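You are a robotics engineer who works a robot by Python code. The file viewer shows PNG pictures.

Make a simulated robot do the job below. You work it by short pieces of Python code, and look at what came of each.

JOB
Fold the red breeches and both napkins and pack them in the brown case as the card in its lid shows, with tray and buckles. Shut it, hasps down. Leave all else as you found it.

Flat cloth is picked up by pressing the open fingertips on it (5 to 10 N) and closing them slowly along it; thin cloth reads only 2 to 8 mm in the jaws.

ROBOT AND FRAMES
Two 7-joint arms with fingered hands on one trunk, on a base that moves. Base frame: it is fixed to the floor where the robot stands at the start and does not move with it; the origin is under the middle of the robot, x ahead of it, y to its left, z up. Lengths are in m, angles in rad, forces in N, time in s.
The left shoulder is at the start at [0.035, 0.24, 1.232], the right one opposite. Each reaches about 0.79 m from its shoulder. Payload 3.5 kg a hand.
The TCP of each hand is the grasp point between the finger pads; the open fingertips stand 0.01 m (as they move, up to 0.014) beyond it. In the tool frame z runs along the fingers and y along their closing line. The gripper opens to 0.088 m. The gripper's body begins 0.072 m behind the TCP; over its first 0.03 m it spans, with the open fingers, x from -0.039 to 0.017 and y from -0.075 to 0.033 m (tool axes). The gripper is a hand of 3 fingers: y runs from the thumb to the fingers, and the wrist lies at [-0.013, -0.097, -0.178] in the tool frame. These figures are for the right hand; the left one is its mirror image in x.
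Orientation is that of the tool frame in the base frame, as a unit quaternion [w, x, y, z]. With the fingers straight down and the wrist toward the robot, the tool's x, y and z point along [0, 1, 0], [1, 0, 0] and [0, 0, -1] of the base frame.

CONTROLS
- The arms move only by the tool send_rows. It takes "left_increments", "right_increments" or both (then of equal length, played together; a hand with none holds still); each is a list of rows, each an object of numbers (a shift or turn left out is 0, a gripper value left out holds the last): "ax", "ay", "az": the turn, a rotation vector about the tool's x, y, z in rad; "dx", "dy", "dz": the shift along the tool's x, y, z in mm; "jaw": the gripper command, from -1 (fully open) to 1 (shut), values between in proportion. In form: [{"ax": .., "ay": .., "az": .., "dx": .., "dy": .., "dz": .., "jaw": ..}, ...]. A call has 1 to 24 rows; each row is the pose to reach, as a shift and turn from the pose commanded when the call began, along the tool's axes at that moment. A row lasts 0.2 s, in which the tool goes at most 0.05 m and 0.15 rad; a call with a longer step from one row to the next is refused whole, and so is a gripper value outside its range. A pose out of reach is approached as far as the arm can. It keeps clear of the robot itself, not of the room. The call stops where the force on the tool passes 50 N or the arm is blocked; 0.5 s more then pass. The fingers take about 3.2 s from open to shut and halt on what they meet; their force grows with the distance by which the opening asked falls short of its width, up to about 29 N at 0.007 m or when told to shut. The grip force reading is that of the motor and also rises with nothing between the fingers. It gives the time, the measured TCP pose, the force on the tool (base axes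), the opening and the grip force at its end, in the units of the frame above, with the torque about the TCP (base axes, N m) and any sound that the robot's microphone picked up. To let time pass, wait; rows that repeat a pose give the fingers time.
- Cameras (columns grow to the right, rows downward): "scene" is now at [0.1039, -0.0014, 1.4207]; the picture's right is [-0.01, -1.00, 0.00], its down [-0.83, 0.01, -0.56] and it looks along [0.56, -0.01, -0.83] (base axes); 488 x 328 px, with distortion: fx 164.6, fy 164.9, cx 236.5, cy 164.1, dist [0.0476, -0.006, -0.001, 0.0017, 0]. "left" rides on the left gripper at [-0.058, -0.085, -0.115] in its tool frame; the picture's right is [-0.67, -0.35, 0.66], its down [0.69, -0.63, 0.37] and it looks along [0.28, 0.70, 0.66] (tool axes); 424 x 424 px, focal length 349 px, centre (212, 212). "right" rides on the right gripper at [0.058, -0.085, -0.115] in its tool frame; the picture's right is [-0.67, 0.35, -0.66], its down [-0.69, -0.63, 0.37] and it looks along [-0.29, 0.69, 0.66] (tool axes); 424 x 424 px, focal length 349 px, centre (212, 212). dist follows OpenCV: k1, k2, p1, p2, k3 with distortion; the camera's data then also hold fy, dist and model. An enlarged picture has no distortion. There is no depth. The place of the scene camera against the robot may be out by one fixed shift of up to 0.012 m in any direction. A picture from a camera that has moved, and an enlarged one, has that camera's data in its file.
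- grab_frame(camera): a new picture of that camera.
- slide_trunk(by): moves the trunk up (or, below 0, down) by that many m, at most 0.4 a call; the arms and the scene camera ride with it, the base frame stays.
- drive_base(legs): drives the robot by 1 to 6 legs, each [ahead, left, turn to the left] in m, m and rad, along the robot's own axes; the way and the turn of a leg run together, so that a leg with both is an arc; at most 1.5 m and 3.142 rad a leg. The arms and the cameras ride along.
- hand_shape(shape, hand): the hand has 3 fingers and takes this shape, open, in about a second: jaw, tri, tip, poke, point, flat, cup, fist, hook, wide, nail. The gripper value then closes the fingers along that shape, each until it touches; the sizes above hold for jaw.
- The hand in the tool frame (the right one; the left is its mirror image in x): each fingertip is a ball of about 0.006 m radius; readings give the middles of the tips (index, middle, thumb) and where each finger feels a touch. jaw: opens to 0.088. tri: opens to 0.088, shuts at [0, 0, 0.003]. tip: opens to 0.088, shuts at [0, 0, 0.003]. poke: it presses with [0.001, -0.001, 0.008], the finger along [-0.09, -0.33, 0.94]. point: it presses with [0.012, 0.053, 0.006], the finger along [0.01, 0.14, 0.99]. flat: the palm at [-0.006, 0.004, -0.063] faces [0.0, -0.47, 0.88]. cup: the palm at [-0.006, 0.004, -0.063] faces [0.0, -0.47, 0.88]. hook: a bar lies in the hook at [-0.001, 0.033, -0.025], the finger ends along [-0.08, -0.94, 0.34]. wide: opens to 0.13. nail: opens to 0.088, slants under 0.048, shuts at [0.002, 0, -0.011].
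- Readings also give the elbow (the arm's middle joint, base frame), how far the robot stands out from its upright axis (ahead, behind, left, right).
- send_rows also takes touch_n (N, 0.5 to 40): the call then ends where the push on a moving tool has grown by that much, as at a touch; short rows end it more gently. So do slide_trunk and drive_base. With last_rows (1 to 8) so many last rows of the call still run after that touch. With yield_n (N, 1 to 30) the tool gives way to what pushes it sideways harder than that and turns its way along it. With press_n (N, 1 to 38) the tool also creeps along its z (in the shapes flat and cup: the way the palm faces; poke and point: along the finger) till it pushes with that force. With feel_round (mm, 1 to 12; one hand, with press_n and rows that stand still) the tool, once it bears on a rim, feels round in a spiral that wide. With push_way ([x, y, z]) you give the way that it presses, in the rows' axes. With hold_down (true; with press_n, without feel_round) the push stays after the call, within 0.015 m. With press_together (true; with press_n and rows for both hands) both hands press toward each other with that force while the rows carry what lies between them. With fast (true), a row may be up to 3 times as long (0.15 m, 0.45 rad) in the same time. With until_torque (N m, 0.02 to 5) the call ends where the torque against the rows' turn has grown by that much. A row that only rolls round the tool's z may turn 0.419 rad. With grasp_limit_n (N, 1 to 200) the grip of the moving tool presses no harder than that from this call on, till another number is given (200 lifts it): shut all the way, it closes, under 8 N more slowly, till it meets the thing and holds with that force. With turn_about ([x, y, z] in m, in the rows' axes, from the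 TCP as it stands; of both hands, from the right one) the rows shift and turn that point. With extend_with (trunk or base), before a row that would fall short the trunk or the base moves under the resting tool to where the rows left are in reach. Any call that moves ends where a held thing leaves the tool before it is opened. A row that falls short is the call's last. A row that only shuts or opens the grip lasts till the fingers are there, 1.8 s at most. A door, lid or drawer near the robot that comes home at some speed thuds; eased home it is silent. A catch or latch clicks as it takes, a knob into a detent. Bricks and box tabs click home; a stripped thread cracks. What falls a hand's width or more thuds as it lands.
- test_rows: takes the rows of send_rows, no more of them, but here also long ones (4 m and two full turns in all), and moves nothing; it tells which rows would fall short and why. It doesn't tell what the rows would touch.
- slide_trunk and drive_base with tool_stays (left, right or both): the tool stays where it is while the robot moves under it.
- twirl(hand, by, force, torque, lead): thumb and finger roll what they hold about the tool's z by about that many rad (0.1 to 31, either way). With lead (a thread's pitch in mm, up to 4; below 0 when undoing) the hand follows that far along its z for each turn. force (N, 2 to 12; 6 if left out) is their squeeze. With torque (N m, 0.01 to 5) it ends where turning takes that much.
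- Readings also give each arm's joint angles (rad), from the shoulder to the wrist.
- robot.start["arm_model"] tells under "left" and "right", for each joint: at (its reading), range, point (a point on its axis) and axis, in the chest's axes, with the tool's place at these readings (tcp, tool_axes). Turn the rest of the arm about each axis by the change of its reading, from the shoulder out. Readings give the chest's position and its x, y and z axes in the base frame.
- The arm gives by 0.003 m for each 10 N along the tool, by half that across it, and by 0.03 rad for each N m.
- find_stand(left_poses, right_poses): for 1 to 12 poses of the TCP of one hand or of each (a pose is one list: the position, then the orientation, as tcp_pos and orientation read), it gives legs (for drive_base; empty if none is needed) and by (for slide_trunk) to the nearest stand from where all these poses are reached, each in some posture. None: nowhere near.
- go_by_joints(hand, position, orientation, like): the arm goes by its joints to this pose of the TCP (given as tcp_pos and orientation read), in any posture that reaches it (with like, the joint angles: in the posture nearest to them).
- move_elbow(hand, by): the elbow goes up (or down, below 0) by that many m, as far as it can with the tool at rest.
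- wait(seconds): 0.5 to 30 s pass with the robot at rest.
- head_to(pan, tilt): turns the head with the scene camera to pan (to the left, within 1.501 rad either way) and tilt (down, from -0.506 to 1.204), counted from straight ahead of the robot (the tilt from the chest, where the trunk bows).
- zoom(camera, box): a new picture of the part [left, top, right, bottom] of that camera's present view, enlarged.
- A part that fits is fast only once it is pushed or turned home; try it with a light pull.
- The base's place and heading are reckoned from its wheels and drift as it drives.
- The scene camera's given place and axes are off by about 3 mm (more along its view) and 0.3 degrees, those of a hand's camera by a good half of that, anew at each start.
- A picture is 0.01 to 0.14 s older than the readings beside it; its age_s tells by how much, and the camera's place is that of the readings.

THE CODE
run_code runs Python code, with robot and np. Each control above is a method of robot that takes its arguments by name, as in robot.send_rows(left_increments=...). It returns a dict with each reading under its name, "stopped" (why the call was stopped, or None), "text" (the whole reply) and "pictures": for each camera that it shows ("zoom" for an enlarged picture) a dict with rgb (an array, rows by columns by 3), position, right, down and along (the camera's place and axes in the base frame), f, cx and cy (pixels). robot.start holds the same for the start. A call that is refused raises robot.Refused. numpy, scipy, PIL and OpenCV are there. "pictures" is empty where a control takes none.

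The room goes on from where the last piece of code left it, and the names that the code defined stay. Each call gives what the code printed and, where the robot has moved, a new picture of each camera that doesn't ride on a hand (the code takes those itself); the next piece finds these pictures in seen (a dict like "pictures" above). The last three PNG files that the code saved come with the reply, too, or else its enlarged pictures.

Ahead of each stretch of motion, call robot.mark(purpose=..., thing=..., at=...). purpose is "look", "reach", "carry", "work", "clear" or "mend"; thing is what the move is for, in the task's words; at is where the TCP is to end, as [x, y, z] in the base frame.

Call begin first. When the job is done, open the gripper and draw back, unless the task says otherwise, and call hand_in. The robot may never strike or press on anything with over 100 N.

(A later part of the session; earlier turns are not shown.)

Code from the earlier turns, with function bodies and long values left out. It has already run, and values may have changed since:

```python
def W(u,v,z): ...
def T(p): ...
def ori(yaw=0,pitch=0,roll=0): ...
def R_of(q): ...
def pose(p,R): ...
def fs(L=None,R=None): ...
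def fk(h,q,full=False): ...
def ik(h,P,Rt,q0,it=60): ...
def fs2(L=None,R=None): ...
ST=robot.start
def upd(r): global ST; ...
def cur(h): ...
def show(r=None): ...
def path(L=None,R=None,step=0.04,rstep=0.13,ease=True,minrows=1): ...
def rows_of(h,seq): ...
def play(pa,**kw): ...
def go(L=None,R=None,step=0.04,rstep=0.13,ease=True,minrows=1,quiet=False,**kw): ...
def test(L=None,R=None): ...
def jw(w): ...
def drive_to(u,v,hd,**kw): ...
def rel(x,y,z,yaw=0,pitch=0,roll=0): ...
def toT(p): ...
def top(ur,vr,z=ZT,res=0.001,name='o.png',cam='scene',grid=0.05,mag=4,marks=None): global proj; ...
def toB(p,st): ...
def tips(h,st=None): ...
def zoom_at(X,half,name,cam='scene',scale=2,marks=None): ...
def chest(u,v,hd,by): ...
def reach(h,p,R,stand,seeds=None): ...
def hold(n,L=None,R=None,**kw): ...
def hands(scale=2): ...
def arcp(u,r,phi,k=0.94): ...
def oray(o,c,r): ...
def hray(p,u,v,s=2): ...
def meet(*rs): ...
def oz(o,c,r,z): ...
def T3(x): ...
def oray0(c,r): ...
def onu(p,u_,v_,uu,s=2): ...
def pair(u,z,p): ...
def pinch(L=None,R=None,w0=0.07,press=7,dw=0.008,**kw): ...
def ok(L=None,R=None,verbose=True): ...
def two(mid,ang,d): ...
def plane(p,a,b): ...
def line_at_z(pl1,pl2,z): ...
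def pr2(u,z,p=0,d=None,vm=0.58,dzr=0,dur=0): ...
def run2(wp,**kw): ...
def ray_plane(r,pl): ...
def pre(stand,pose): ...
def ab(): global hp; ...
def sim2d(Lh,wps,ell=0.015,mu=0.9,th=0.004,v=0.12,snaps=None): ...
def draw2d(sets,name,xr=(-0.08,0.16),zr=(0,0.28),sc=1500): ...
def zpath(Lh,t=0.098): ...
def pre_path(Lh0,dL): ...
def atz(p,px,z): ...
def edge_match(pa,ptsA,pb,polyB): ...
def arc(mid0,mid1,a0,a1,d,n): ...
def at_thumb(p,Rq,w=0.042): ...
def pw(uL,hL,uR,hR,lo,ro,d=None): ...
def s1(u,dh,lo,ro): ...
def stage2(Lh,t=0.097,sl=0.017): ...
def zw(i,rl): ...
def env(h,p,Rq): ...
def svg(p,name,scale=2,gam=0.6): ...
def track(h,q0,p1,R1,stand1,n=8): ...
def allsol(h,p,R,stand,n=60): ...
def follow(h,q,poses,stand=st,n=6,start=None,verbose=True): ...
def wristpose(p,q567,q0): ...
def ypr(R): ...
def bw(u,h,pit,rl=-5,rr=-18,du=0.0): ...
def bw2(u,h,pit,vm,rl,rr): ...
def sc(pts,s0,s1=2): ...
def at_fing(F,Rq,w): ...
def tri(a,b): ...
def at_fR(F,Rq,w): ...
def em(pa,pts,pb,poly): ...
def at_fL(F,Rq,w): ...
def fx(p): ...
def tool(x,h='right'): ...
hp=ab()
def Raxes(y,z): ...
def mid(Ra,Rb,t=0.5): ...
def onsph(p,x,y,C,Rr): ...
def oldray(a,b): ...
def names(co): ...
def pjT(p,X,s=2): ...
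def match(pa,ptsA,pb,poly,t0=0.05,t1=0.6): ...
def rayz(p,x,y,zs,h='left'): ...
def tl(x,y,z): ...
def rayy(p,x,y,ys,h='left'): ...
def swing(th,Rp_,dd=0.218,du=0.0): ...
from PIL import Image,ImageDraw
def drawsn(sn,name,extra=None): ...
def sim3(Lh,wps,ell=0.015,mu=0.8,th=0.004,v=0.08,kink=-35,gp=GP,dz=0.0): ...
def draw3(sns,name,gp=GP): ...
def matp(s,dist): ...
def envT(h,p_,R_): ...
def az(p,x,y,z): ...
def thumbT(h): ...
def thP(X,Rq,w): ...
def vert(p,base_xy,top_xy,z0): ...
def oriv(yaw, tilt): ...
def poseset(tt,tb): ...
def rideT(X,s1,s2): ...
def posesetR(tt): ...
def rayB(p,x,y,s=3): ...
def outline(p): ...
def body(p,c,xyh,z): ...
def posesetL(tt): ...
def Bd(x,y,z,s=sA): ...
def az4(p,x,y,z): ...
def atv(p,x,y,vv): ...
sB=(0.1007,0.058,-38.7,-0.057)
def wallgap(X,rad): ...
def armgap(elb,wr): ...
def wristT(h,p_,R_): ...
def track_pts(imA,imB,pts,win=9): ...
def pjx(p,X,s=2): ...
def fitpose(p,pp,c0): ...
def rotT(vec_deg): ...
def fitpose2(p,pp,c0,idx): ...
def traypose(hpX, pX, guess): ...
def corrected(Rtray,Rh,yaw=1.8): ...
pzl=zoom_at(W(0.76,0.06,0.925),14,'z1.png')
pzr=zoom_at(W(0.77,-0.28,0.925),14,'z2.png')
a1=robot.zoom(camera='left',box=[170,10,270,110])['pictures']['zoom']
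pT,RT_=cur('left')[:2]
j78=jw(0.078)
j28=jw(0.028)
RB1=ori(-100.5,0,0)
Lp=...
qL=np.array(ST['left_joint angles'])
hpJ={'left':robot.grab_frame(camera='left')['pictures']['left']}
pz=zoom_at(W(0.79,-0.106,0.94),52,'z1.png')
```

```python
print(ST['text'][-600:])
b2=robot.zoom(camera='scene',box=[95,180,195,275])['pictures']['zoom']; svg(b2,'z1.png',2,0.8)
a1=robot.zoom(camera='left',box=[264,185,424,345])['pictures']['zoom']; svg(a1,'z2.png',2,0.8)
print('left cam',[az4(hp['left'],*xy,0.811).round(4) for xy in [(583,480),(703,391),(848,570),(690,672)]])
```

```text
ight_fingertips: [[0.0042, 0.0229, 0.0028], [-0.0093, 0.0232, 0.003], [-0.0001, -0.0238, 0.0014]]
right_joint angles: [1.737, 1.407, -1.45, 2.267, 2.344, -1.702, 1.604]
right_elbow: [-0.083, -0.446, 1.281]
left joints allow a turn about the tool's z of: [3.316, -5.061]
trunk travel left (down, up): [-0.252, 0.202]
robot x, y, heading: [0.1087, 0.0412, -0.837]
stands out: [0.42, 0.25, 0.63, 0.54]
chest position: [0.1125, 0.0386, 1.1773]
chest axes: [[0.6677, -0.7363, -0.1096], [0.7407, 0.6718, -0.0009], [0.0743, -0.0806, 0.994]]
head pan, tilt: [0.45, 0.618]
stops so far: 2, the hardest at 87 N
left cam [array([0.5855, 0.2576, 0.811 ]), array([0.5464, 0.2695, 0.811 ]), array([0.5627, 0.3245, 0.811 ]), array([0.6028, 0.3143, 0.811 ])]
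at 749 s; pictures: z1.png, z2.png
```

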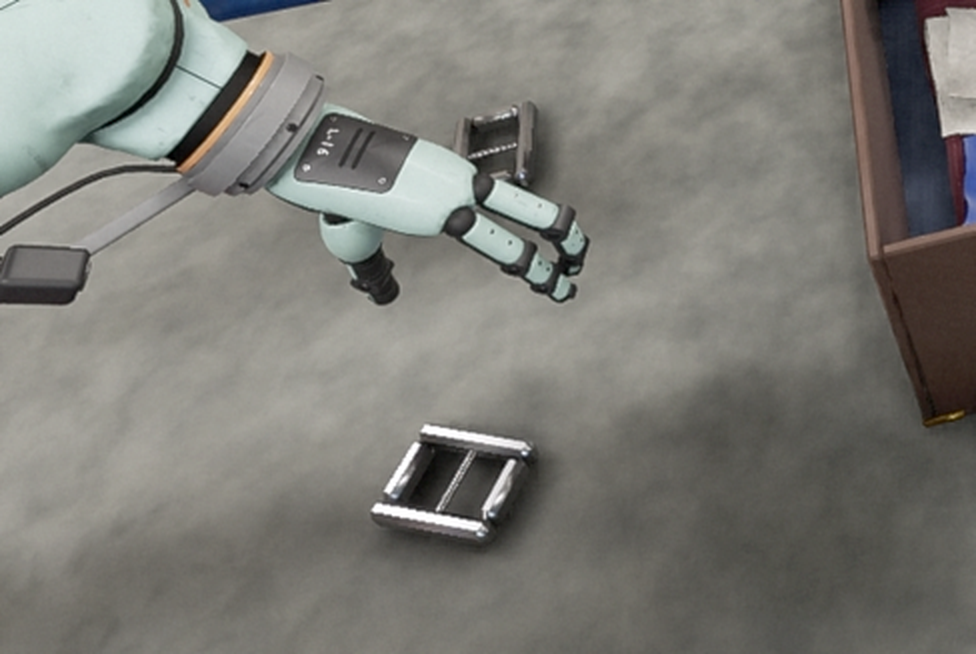

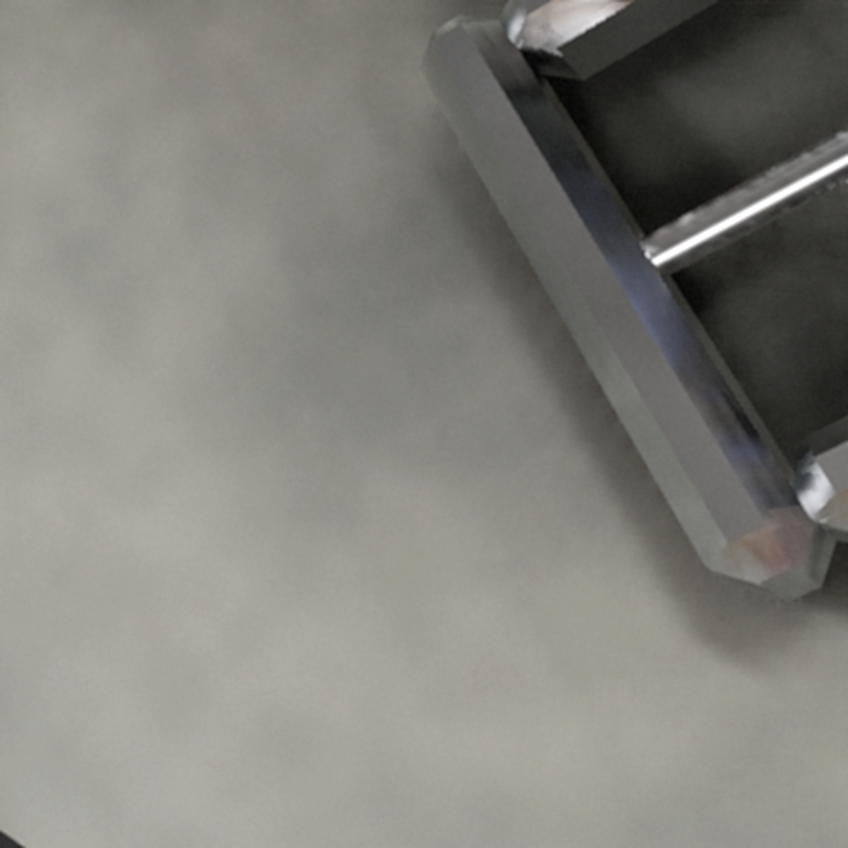

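```python
ims=[]
for k in range(3):
    r_=robot.grab_frame(camera='left'); ims.append(r_['pictures']['left']['rgb']); print(r_.get('t'), r_['pictures']['left'].get('age_s'))
Image.fromarray(np.hstack(ims)).save('z1.png')
b3=robot.zoom(camera='scene',box=[95,180,195,275])['pictures']['zoom']; svg(b3,'z2.png',2,0.8)
```

```text
None 0.017
None 0.017
None 0.017
at 749 s; pictures: z1.png, z2.png
```

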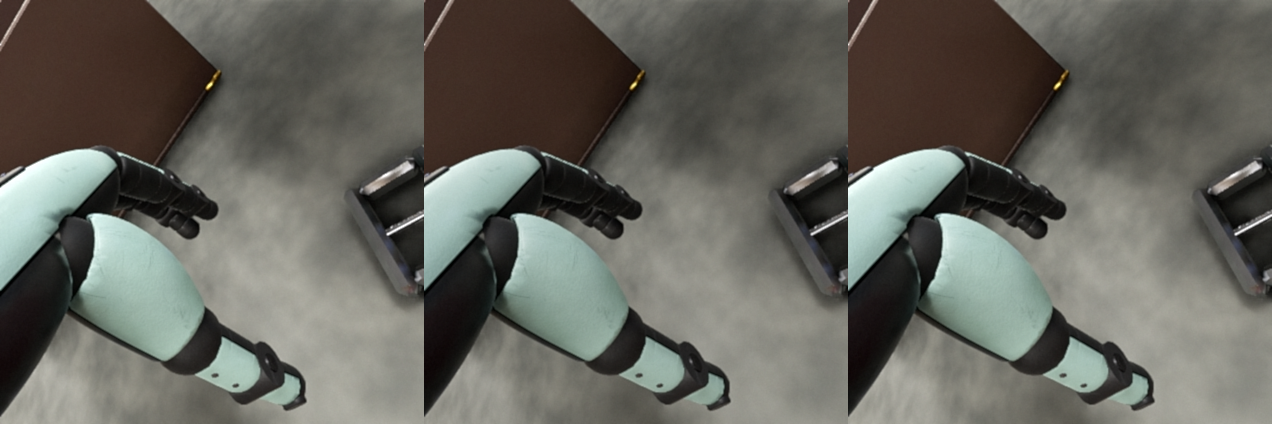

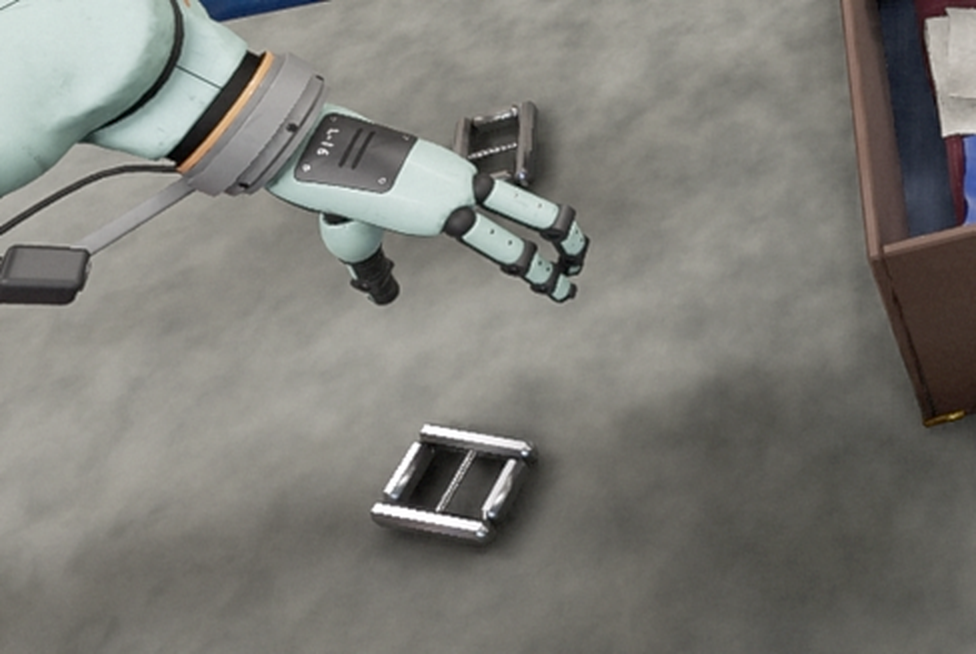

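```python
fb=fx(b3)
Bc=np.array([az4(fb,*xy,0.811) for xy in [(371,506),(486,531),(536,443),(422,424)]]); print(Bc,Bc.mean(0),[round(float(np.linalg.norm(Bc[i]-Bc[(i+1)%4])),4) for i in range(4)],[round(float(np.degrees(np.arctan2(*(Bc[(i+1)%4]-Bc[i])[[1,0]]))),1) for i in range(4)])
print('far bar outer top edge (left cam)',az4(a1,424,58,0.8105),az4(a1,706,562,0.8105),'pin',az4(a1,650,255,0.809),az4(a1,846,150,0.809))
B2c=np.array([az4(fb,*xy,0.811) for xy in [(458,118),(533,101),(528,178)]]); print('B2',B2c)
```

```text
[[0.5378 0.332  0.811 ]
 [0.5122 0.2748 0.811 ]
 [0.55   0.2576 0.811 ]
 [0.5745 0.3165 0.811 ]] [0.5436 0.2953 0.811 ] [0.0627, 0.0415, 0.0638, 0.0398] [-114.1, -24.5, 67.4, 157.0]
far bar outer top edge (left cam) [0.5487 0.2659 0.8105] [0.5718 0.3181 0.8105] pin [0.5529 0.2966 0.809 ] [0.5362 0.3037 0.809 ]
B2 [[0.7794 0.3379 0.811 ]
 [0.7813 0.2926 0.811 ]
 [0.7191 0.2864 0.811 ]]
at 749 s; pictures: none, as the robot has not moved
```

```python
RB1=ori(-113.8,0,0)
Lp=[(W(0.555,0.297,0.86),ori(-111,0,0),j78),(W(0.5432,0.3003,0.835),RB1,j78)]
assert ok(L=[l[:2] for l in Lp]+[(W(0.5432,0.3003,0.811),RB1)])
robot.mark(purpose='reach',thing='buckle',at=[float(x_) for x_ in W(0.5432,0.3003,0.811)])
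r=go(L=Lp,step=0.022)
ab()
a1=robot.zoom(camera='left',box=[180,200,380,400])['pictures']['zoom']; svg(a1,'z2.png',2,0.8)
```

```text
t 749.9 stopped: None
  left T [0.5434 0.3003 0.8354] ypr [-114.    -0.1   -0.1] F [-1.5, -0.5, 0.4] w 0.0771 g 0.1 elb [0.34 0.5  1.08] q [-0.66  1.05  0.46  1.89  2.31 -1.61 -1.11]
  right T [ 0.229  -0.3085  1.04  ] ypr [-32.2 -38.   -0.1] F [1.8, -1.0, 0.1] w 0.0342 g 0.0 elb [-0.01 -0.45  1.28] q [ 1.74  1.41 -1.45  2.27  2.34 -1.7   1.6 ]
  base [0.1007 0.058 ] -38.7 chest [0.1048 0.0563 1.1773] bow 0.11 trunk [-0.252, 0.202] out [0.42, 0.25, 0.61, 0.54]
  > left joints allow a turn about the tool's z of: [2.967, -3.491]
  > stops so far: 2, the hardest at 87 N
at 750 s; pictures: scene, ab.png, z2.png
```

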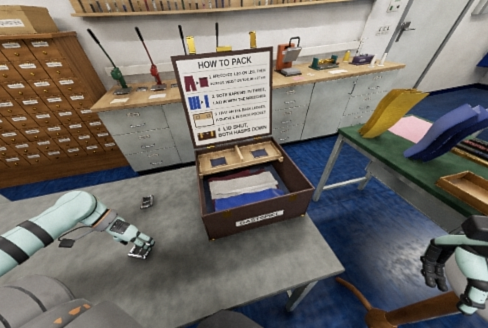

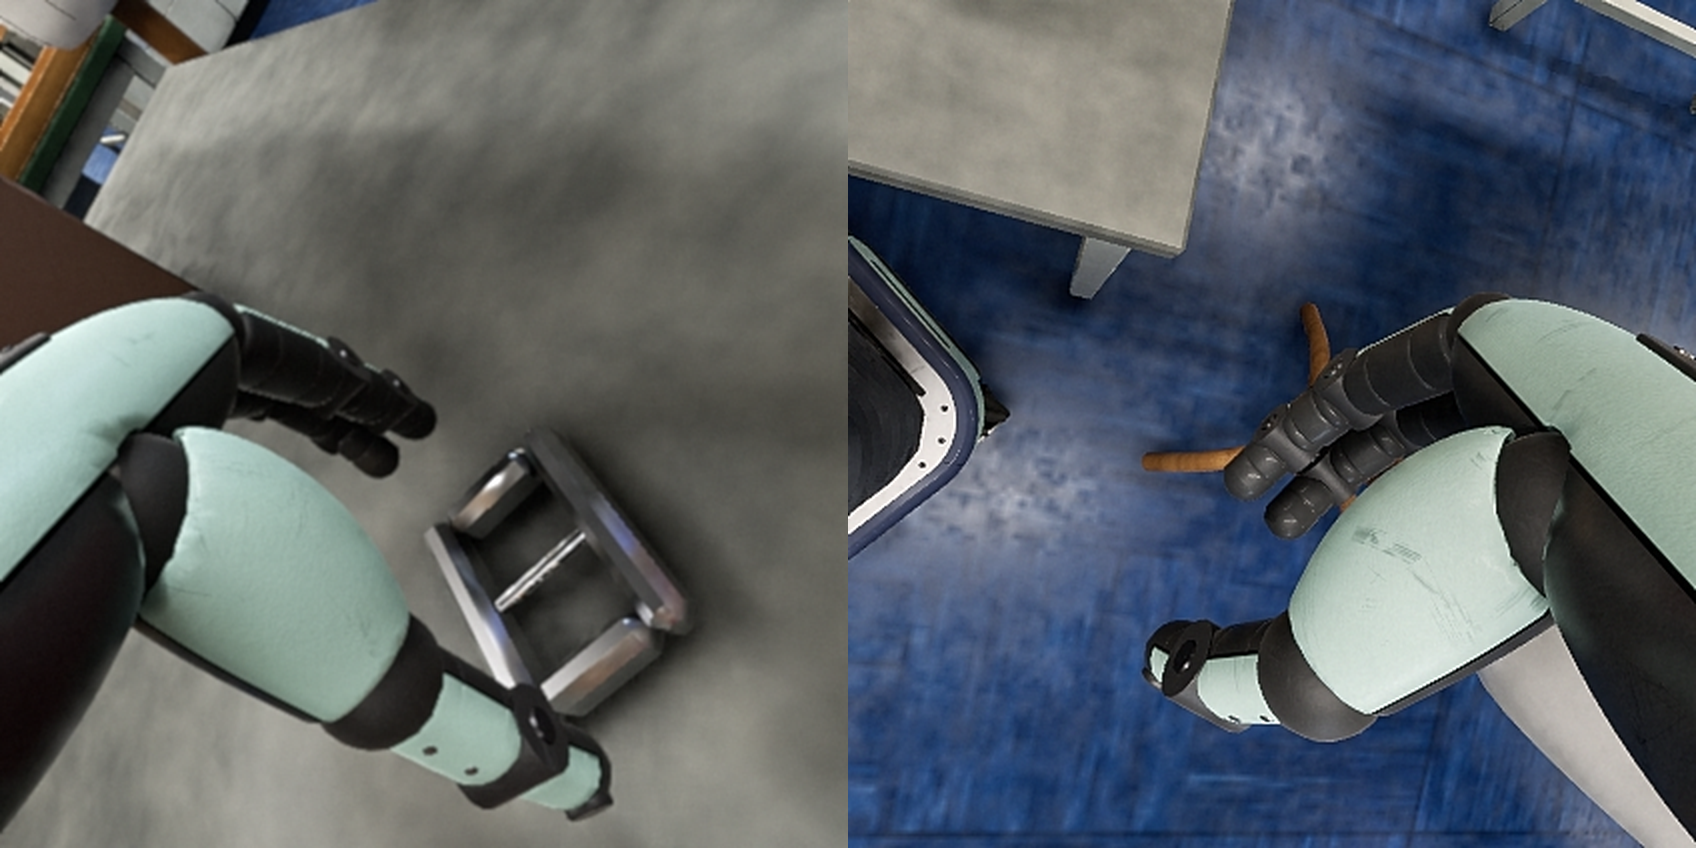

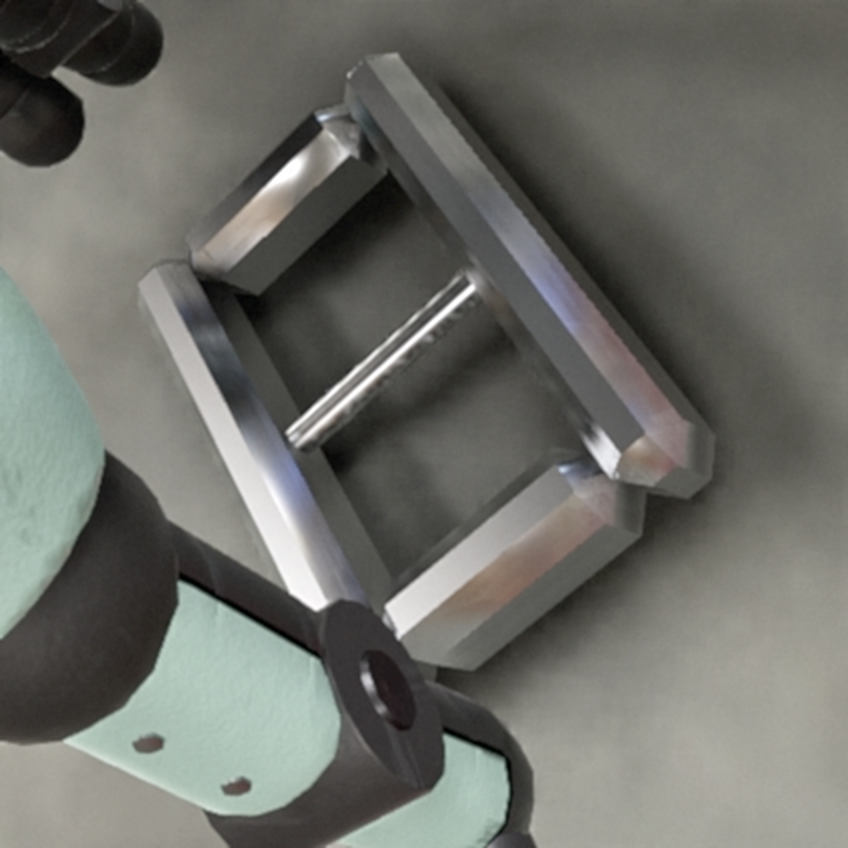

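```python
for z in (0.811,0.813):
    nb=np.array([az4(a1,*xy,z) for xy in [(347,78),(365,58),(645,432),(620,458)]]); fbp=np.array([az4(a1,*xy,z) for xy in [(139,285),(160,265),(328,590),(292,598)]])
    sb1=np.array([az4(a1,*xy,z) for xy in [(186,238),(314,113),(324,128),(195,252)]]); sb2=np.array([az4(a1,*xy,z) for xy in [(386,603),(555,467),(571,490),(399,630)]])
    tl_=lambda P:np.round([tool(p,'left')[:2] for p in P],4).tolist()
    print(z,'near bar',tl_(nb),'\n far bar',tl_(fbp),'\n short bars',tl_(sb1),tl_(sb2))
print('pin',[np.round(tool(az4(a1,*xy,0.808),'left'),4) for xy in [(296,441),(474,283)]])
print('foot of the near short bar',[np.round(tool(az4(a1,*xy,0.801),'left'),4) for xy in [(475,668),(640,535)]],'near long',[np.round(tool(az4(a1,*xy,0.801),'left'),4) for xy in [(712,435),(440,90)]])
```

```text
0.811 near bar [[-0.0198, 0.0317], [-0.0232, 0.032], [-0.024, -0.026], [-0.0205, -0.0264]] 
 far bar [[0.0193, 0.0307], [0.0152, 0.0307], [0.0144, -0.018], [0.0188, -0.0161]] 
 short bars [[0.0101, 0.031], [-0.0138, 0.0313], [-0.0138, 0.0284], [0.0098, 0.0283]] [[0.009, -0.0231], [-0.0145, -0.0231], [-0.0146, -0.0259], [0.0091, -0.0261]]
0.813 near bar [[-0.0204, 0.03], [-0.0237, 0.0303], [-0.0245, -0.0268], [-0.0211, -0.0273]] 
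 far bar [[0.0182, 0.0291], [0.0142, 0.0291], [0.0133, -0.0189], [0.0177, -0.0171]] 
 short bars [[0.0091, 0.0293], [-0.0144, 0.0296], [-0.0144, 0.0268], [0.0089, 0.0267]] [[0.008, -0.024], [-0.0151, -0.024], [-0.0152, -0.0267], [0.0081, -0.027]]
pin [array([ 0.011 , -0.0001,  0.0274]), array([-0.0175,  0.0002,  0.0274])]
foot of the near short bar [array([ 0.008 , -0.0301,  0.0344]), array([-0.015 , -0.0296,  0.0345])] near long [array([-0.027 , -0.0262,  0.0345]), array([-0.0262,  0.0281,  0.0344])]
at 750 s; pictures: none, as the robot has not moved
```

```python
pc,Rc1=cur('left')[:2]
tg=pc+Rc1.apply([-0.0040,0.0005,0]); tg[2]=0.8122
RB1=ori(-114.5,0,0)
robot.mark(purpose='reach',thing='buckle',at=[float(x_) for x_ in tg])
r=go(L=[(tg,RB1,jw(0.072))],step=0.01,quiet=True)
r=hold(2,L=1.0,grasp_limit_n=12)
print(ST['left_fingertips'])
ab()
a1=robot.zoom(camera='left',box=[150,180,350,380])['pictures']['zoom']; svg(a1,'z2.png',2,0.8)
```

```text
t 752.6 stopped: None
  left T [0.54   0.3014 0.8119] ypr [-114.4   -0.2    0.3] F [-1.0, -0.6, -0.5] w 0.057 g 11.9 elb [0.34 0.5  1.07] q [-0.63  1.    0.41  1.85  2.26 -1.59 -1.16]
  right T [ 0.2288 -0.3085  1.04  ] ypr [-32.2 -38.   -0.1] F [1.7, -1.0, -0.1] w 0.0342 g 0.1 elb [-0.01 -0.45  1.28] q [ 1.74  1.41 -1.45  2.27  2.34 -1.7   1.6 ]
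  base [0.1007 0.058 ] -38.7 chest [0.1046 0.0563 1.1773] bow 0.11 trunk [-0.252, 0.202] out [0.42, 0.25, 0.61, 0.54]
  > left_mean force: [-0.95, -0.57, -0.53]
  > left_touch: [[-0.0051, 0.0289, 0.0027], [0.0089, 0.0296, 0.0031], [-0.001, -0.0339, 0.004]]
  > right_mean force: [1.73, -0.97, -0.03]
  > left joints allow a turn about the tool's z of: [3.142, -2.967]
  > stops so far: 2, the hardest at 87 N
[[-0.0045, 0.0322, 0.0028], [0.0083, 0.0329, 0.0031], [0.0006, -0.0374, 0.0026]]
at 753 s; pictures: scene, ab.png, z2.png
```

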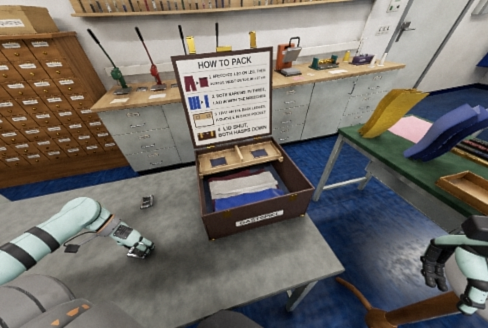

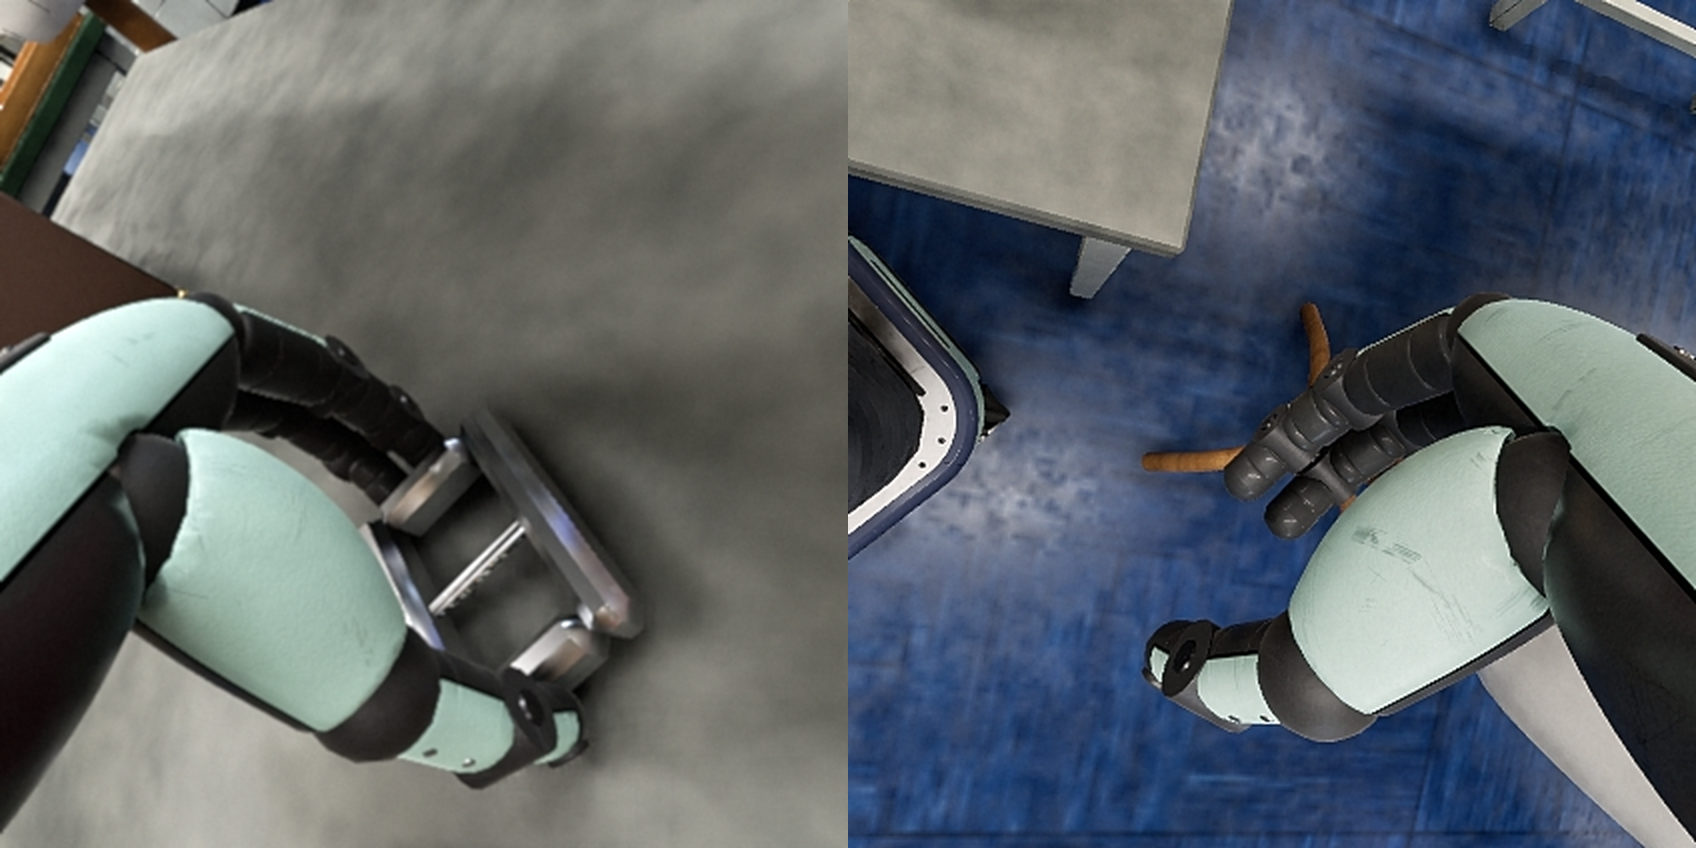

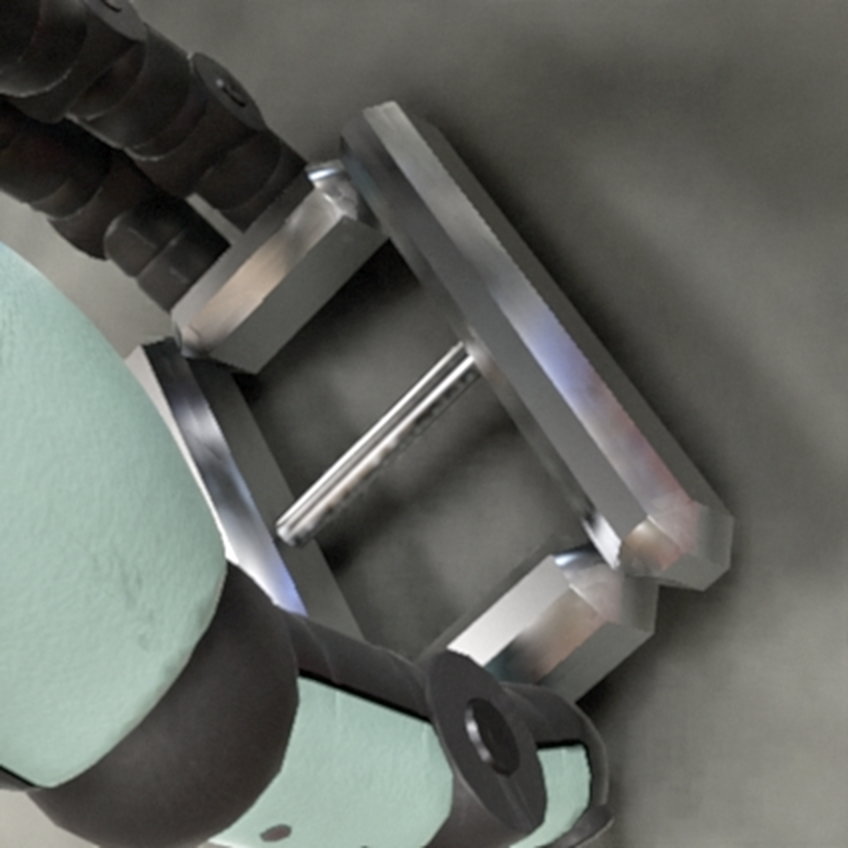

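```python
hpK={'left':dict(hp['left'])}; a1K=a1
for z in (0.8145,):
    print('near bar',tl_([az4(a1,*xy,z) for xy in [(341,136),(361,109),(648,516),(622,547)]]),'far bar',tl_([az4(a1,*xy,z) for xy in [(125,358),(145,345),(226,520)]]))
    print('short',tl_([az4(a1,*xy,z) for xy in [(172,312),(307,172),(318,192),(180,333)]]),tl_([az4(a1,*xy,z) for xy in [(448,648),(554,556),(570,586),(487,664)]]))
print('feet',tl_([az4(a1,*xy,0.801) for xy in [(733,517),(435,128),(654,632),(580,697)]]))
P1=np.array([0.7876,-0.0138]); RP1=ori(-88.45,0,0)
Lp=[(W(0.545,0.298,0.87),ori(-113,0,0)),(W(0.60,0.23,0.975),ori(-104,0,0)),(W(0.71,0.09,1.005),ori(-93,0,0)),(W(0.780,-0.008,0.985),RP1),(W(0.7876,-0.0155,0.962),RP1)]
print(ok(L=Lp))
follow('left',np.array(ST['left_joint angles']),Lp,stand=sB)
```

```text
near bar [[-0.0166, 0.0248], [-0.0202, 0.0255], [-0.0221, -0.031], [-0.0187, -0.0316]] far bar [[0.0208, 0.0244], [0.0175, 0.0236], [0.0164, -0.0023]]
short [[0.0123, 0.0242], [-0.011, 0.0246], [-0.0109, 0.0213], [0.0125, 0.021]] [[0.0, -0.0286], [-0.0131, -0.0284], [-0.0129, -0.0314], [-0.0027, -0.032]]
feet [[-0.0244, -0.0297], [-0.0221, 0.028], [-0.0123, -0.0332], [-0.0029, -0.0336]]
True
[0.545 0.298 0.87 ] [-0.73  1.1   0.57  1.94  2.39 -1.61 -1.05] err 0.0003 elb [0.34 0.51 1.1 ]
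[0.6   0.23  0.975] [-0.67  1.37  0.72  1.96  2.52 -1.51 -0.71] err 0.0000 elb [0.41 0.5  1.16]
[0.71  0.09  1.005] [ 0.53  1.59 -0.39  1.67  2.42 -1.28 -0.46] err 0.0001 elb [0.53 0.4  1.18]
[ 0.78  -0.008  0.985] [ 0.96  1.19 -0.61  1.26  2.17 -1.43 -0.32] err 0.0001 elb [0.58 0.29 1.13]
[ 0.788 -0.016  0.962] [ 0.96  1.14 -0.62  1.19  2.14 -1.4  -0.37] err 0.0001 elb [0.59 0.27 1.12]
at 753 s; pictures: scene
```

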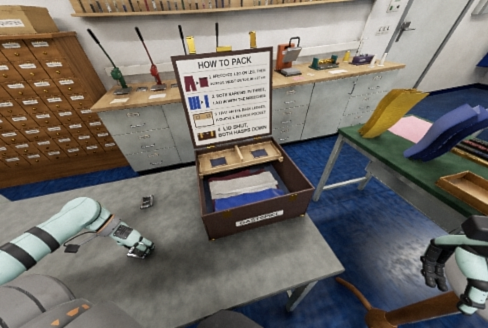

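```python
RP1=ori(-90.3,0,0)
Lp=[(W(0.545,0.298,0.87),ori(-113,0,0)),(W(0.60,0.23,0.975),ori(-104,0,0)),(W(0.71,0.09,1.005),ori(-94,0,0)),(W(0.780,-0.008,0.985),RP1),(W(0.788,-0.0165,0.948),RP1)]
robot.mark(purpose='carry',thing='buckle',at=[float(x_) for x_ in W(0.788,-0.0165,0.933)])
r=go(L=Lp,step=0.035)
ab()
a1=robot.zoom(camera='left',box=[150,180,370,400])['pictures']['zoom']; svg(a1,'z2.png',2,0.8)
pz=zoom_at(W(0.79,-0.014,0.93),18,'z1.png'); svg(pz,'z1.png',2,0.7)
```

```text
t 756.7 stopped: None
  left T [ 0.7881 -0.0172  0.9491] ypr [-90.4   0.4  -0.3] F [-1.1, -0.4, -1.3] w 0.057 g 12.0 elb [0.58 0.27 1.11] q [ 0.92  1.1  -0.57  1.17  2.13 -1.43 -0.42]
  right T [ 0.2287 -0.3087  1.04  ] ypr [-32.2 -38.   -0.1] F [1.2, -1.3, 0.8] w 0.0342 g 0.0 elb [-0.01 -0.45  1.28] q [ 1.74  1.41 -1.45  2.28  2.35 -1.71  1.61]
  base [0.1007 0.058 ] -38.7 chest [0.1067 0.0543 1.1752] bow 0.114 trunk [-0.252, 0.202] out [0.63, 0.25, 0.54, 0.54]
  > left_touch: [[-0.0057, 0.0301, 0.0031], [0.0083, 0.0289, 0.0038], [0.0002, -0.032, 0.0027]]
  > left joints allow a turn about the tool's z of: [0.698, -2.443]
  > stops so far: 2, the hardest at 87 N
at 757 s; pictures: scene, ab.png, z2.png, z1.png
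```

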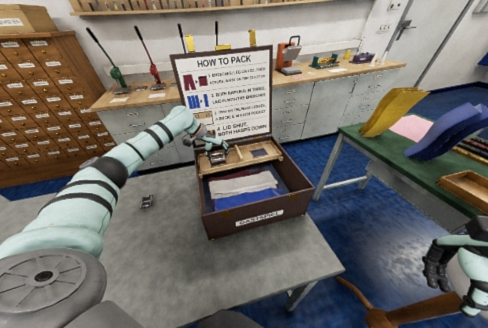

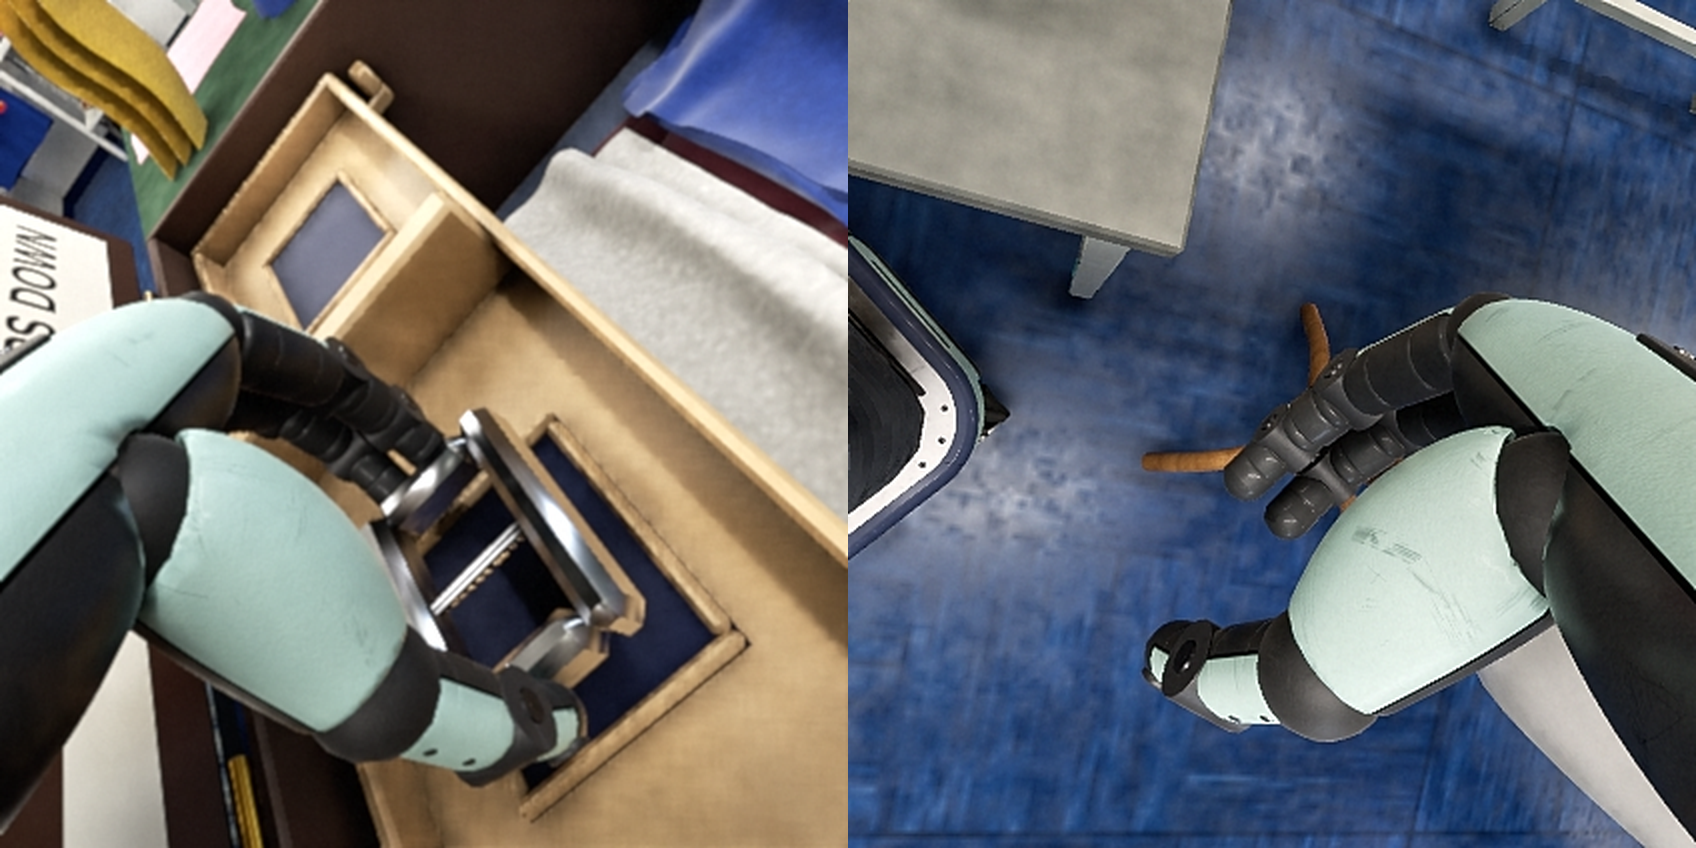

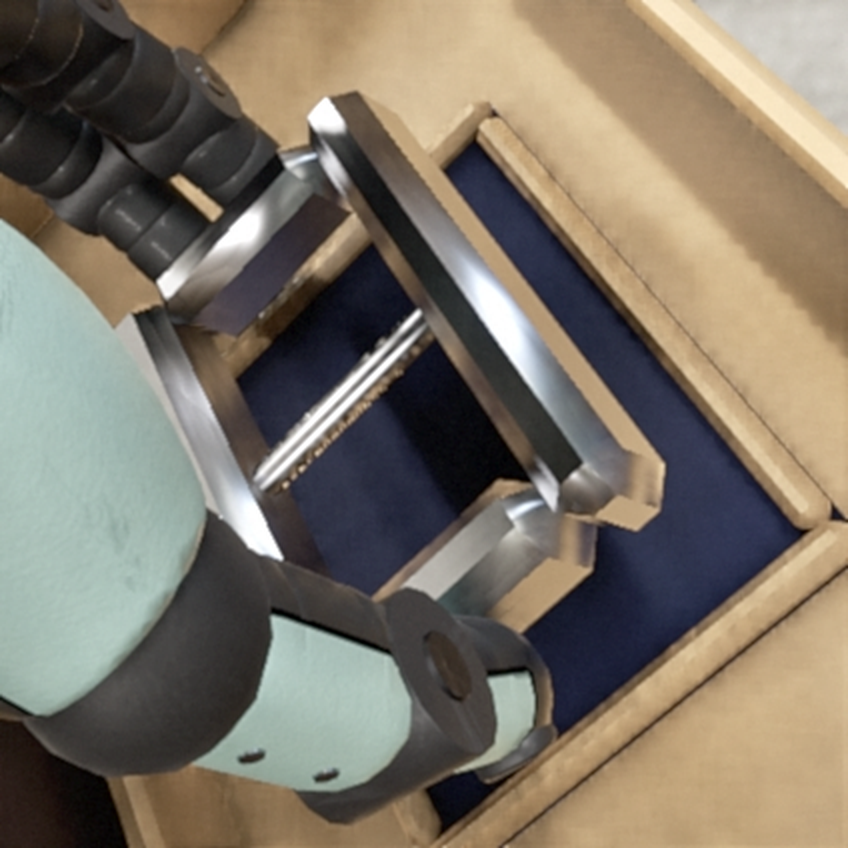

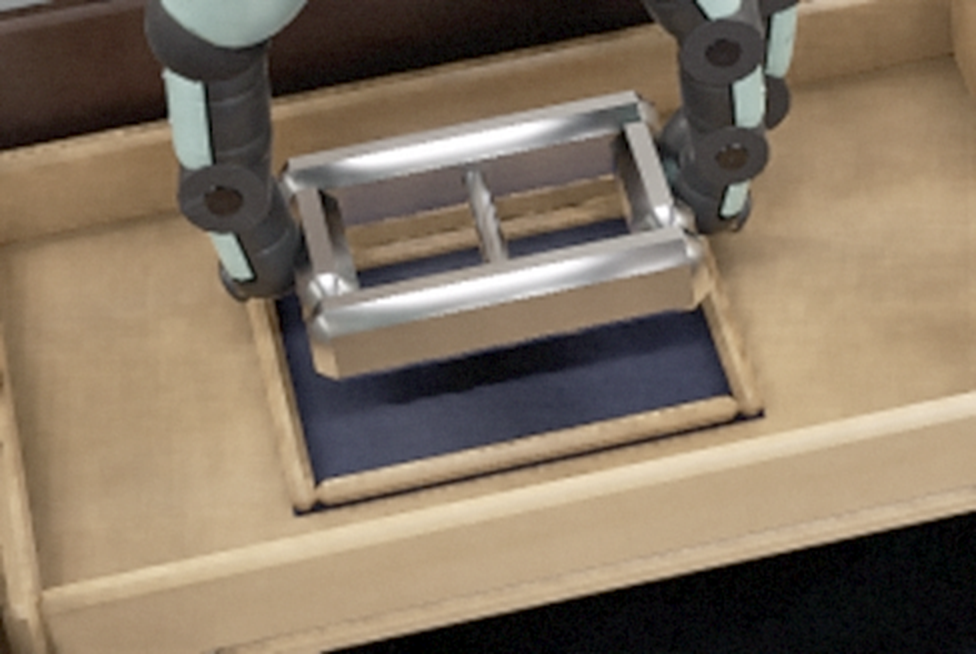

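```python
pc,Rc1=cur('left')[:2]
for z in (0.9195,0.921):
    A_=az4(hp['left'],553,415,z); B_=az4(hp['left'],750,644,z); C_=az4(hp['left'],532,822,z)
    print(z,'outer corners',A_,B_,C_,'centre',(A_+C_)/2,'size',np.linalg.norm(A_-B_).round(4),np.linalg.norm(C_-B_).round(4),'yaw',np.degrees(np.arctan2(*(C_-B_)[[1,0]])).round(1),np.degrees(np.arctan2(*(B_-A_)[[1,0]])).round(1))
zb=T(pc)[2]+0.8145-0.8119
nb=np.array([az4(a1,*xy,zb) for xy in [(309,123),(328,98),(585,465),(560,490)]]); print('near bar',nb.round(4).tolist())
print('buckle centre (model)',T(pc+Rc1.apply([-0.0005,-0.0027,0])))
pf=fx(pz); 
pk=np.array([az4(pf,*xy,0.920) for xy in [(295,515),(764,414)]]); bk=np.array([az4(pf,*xy,zb-0.0135) for xy in [(338,378),(695,308)]])
print('scene: pocket near edge',pk,pk.mean(0),'buckle near foot',bk,bk.mean(0))
```

```text
0.9195 outer corners [ 0.7592 -0.0524  0.9195] [0.7564 0.0227 0.9195] [0.8167 0.0249 0.9195] centre [ 0.788  -0.0138  0.9195] size 0.0752 0.0603 yaw 2.1 92.1
0.921 outer corners [ 0.7589 -0.0512  0.921 ] [0.7562 0.0232 0.921 ] [0.8158 0.0254 0.921 ] centre [ 0.7874 -0.0129  0.921 ] size 0.0744 0.0597 yaw 2.1 92.1
near bar [[0.7716, -0.0429, 0.9517], [0.7679, -0.0436, 0.9517], [0.7664, 0.0131, 0.9517], [0.7697, 0.0134, 0.9517]]
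buckle centre (model) [ 0.7877 -0.0145  0.9491]
scene: pocket near edge [[ 0.7604  0.0189  0.92  ]
 [ 0.7636 -0.0556  0.92  ]] [ 0.762  -0.0183  0.92  ] buckle near foot [[ 0.7692  0.0085  0.9382]
 [ 0.7704 -0.0475  0.9382]] [ 0.7698 -0.0195  0.9382]
at 757 s; pictures: none, as the robot has not moved
```

```python
tg=T(pc)+np.array([0.0004,0.0014,0])
robot.mark(purpose='carry',thing='buckle',at=[float(x_) for x_ in W(tg[0],tg[1],0.933)])
r=go(L=[(W(tg[0],tg[1],0.942),ori(-90.2,0,0)),(W(tg[0],tg[1],0.9315),ori(-90.2,0,0))],step=0.004,touch_n=5)
ab()
a1=robot.zoom(camera='left',box=[150,180,370,400])['pictures']['zoom']; svg(a1,'z2.png',2,0.8)
pz=zoom_at(W(0.79,-0.014,0.93),18,'z1.png'); svg(pz,'z1.png',2,0.7)
```

```text
t 758.5 stopped: stopped in row 5 (left hand): the force on the tool changed by as much as was asked; the commanded pose now lies on the row's line, as far along as the tool got
  left T [ 0.7881 -0.0158  0.9348] ypr [-90.4   0.   -0.1] F [-0.6, -0.2, -0.3] w 0.0573 g 11.8 elb [0.58 0.27 1.1 ] q [ 0.91  1.08 -0.57  1.16  2.11 -1.41 -0.44]
  right T [ 0.2287 -0.3088  1.0398] ypr [-32.2 -38.   -0.1] F [0.5, -0.7, 1.1] w 0.0342 g 0.0 elb [-0.01 -0.45  1.28] q [ 1.74  1.41 -1.45  2.28  2.35 -1.71  1.61]
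  base [0.1007 0.058 ] -38.7 chest [0.1064 0.0544 1.1751] bow 0.113 trunk [-0.251, 0.203] out [0.63, 0.25, 0.54, 0.54]
  > left_touch: [[-0.0039, 0.0303, 0.0026], [0.008, 0.0307, 0.0039], [-0.0004, -0.033, 0.0039]]
  > left joints allow a turn about the tool's z of: [0.698, -2.443]
  > stops so far: 2, the hardest at 87 N
  > stopped in row 5 (left hand): the force on the tool changed by as much as was asked; the commanded pose now lies on the row's line, as far along as the tool got
at 758 s; pictures: scene, ab.png, z2.png, z1.png
```

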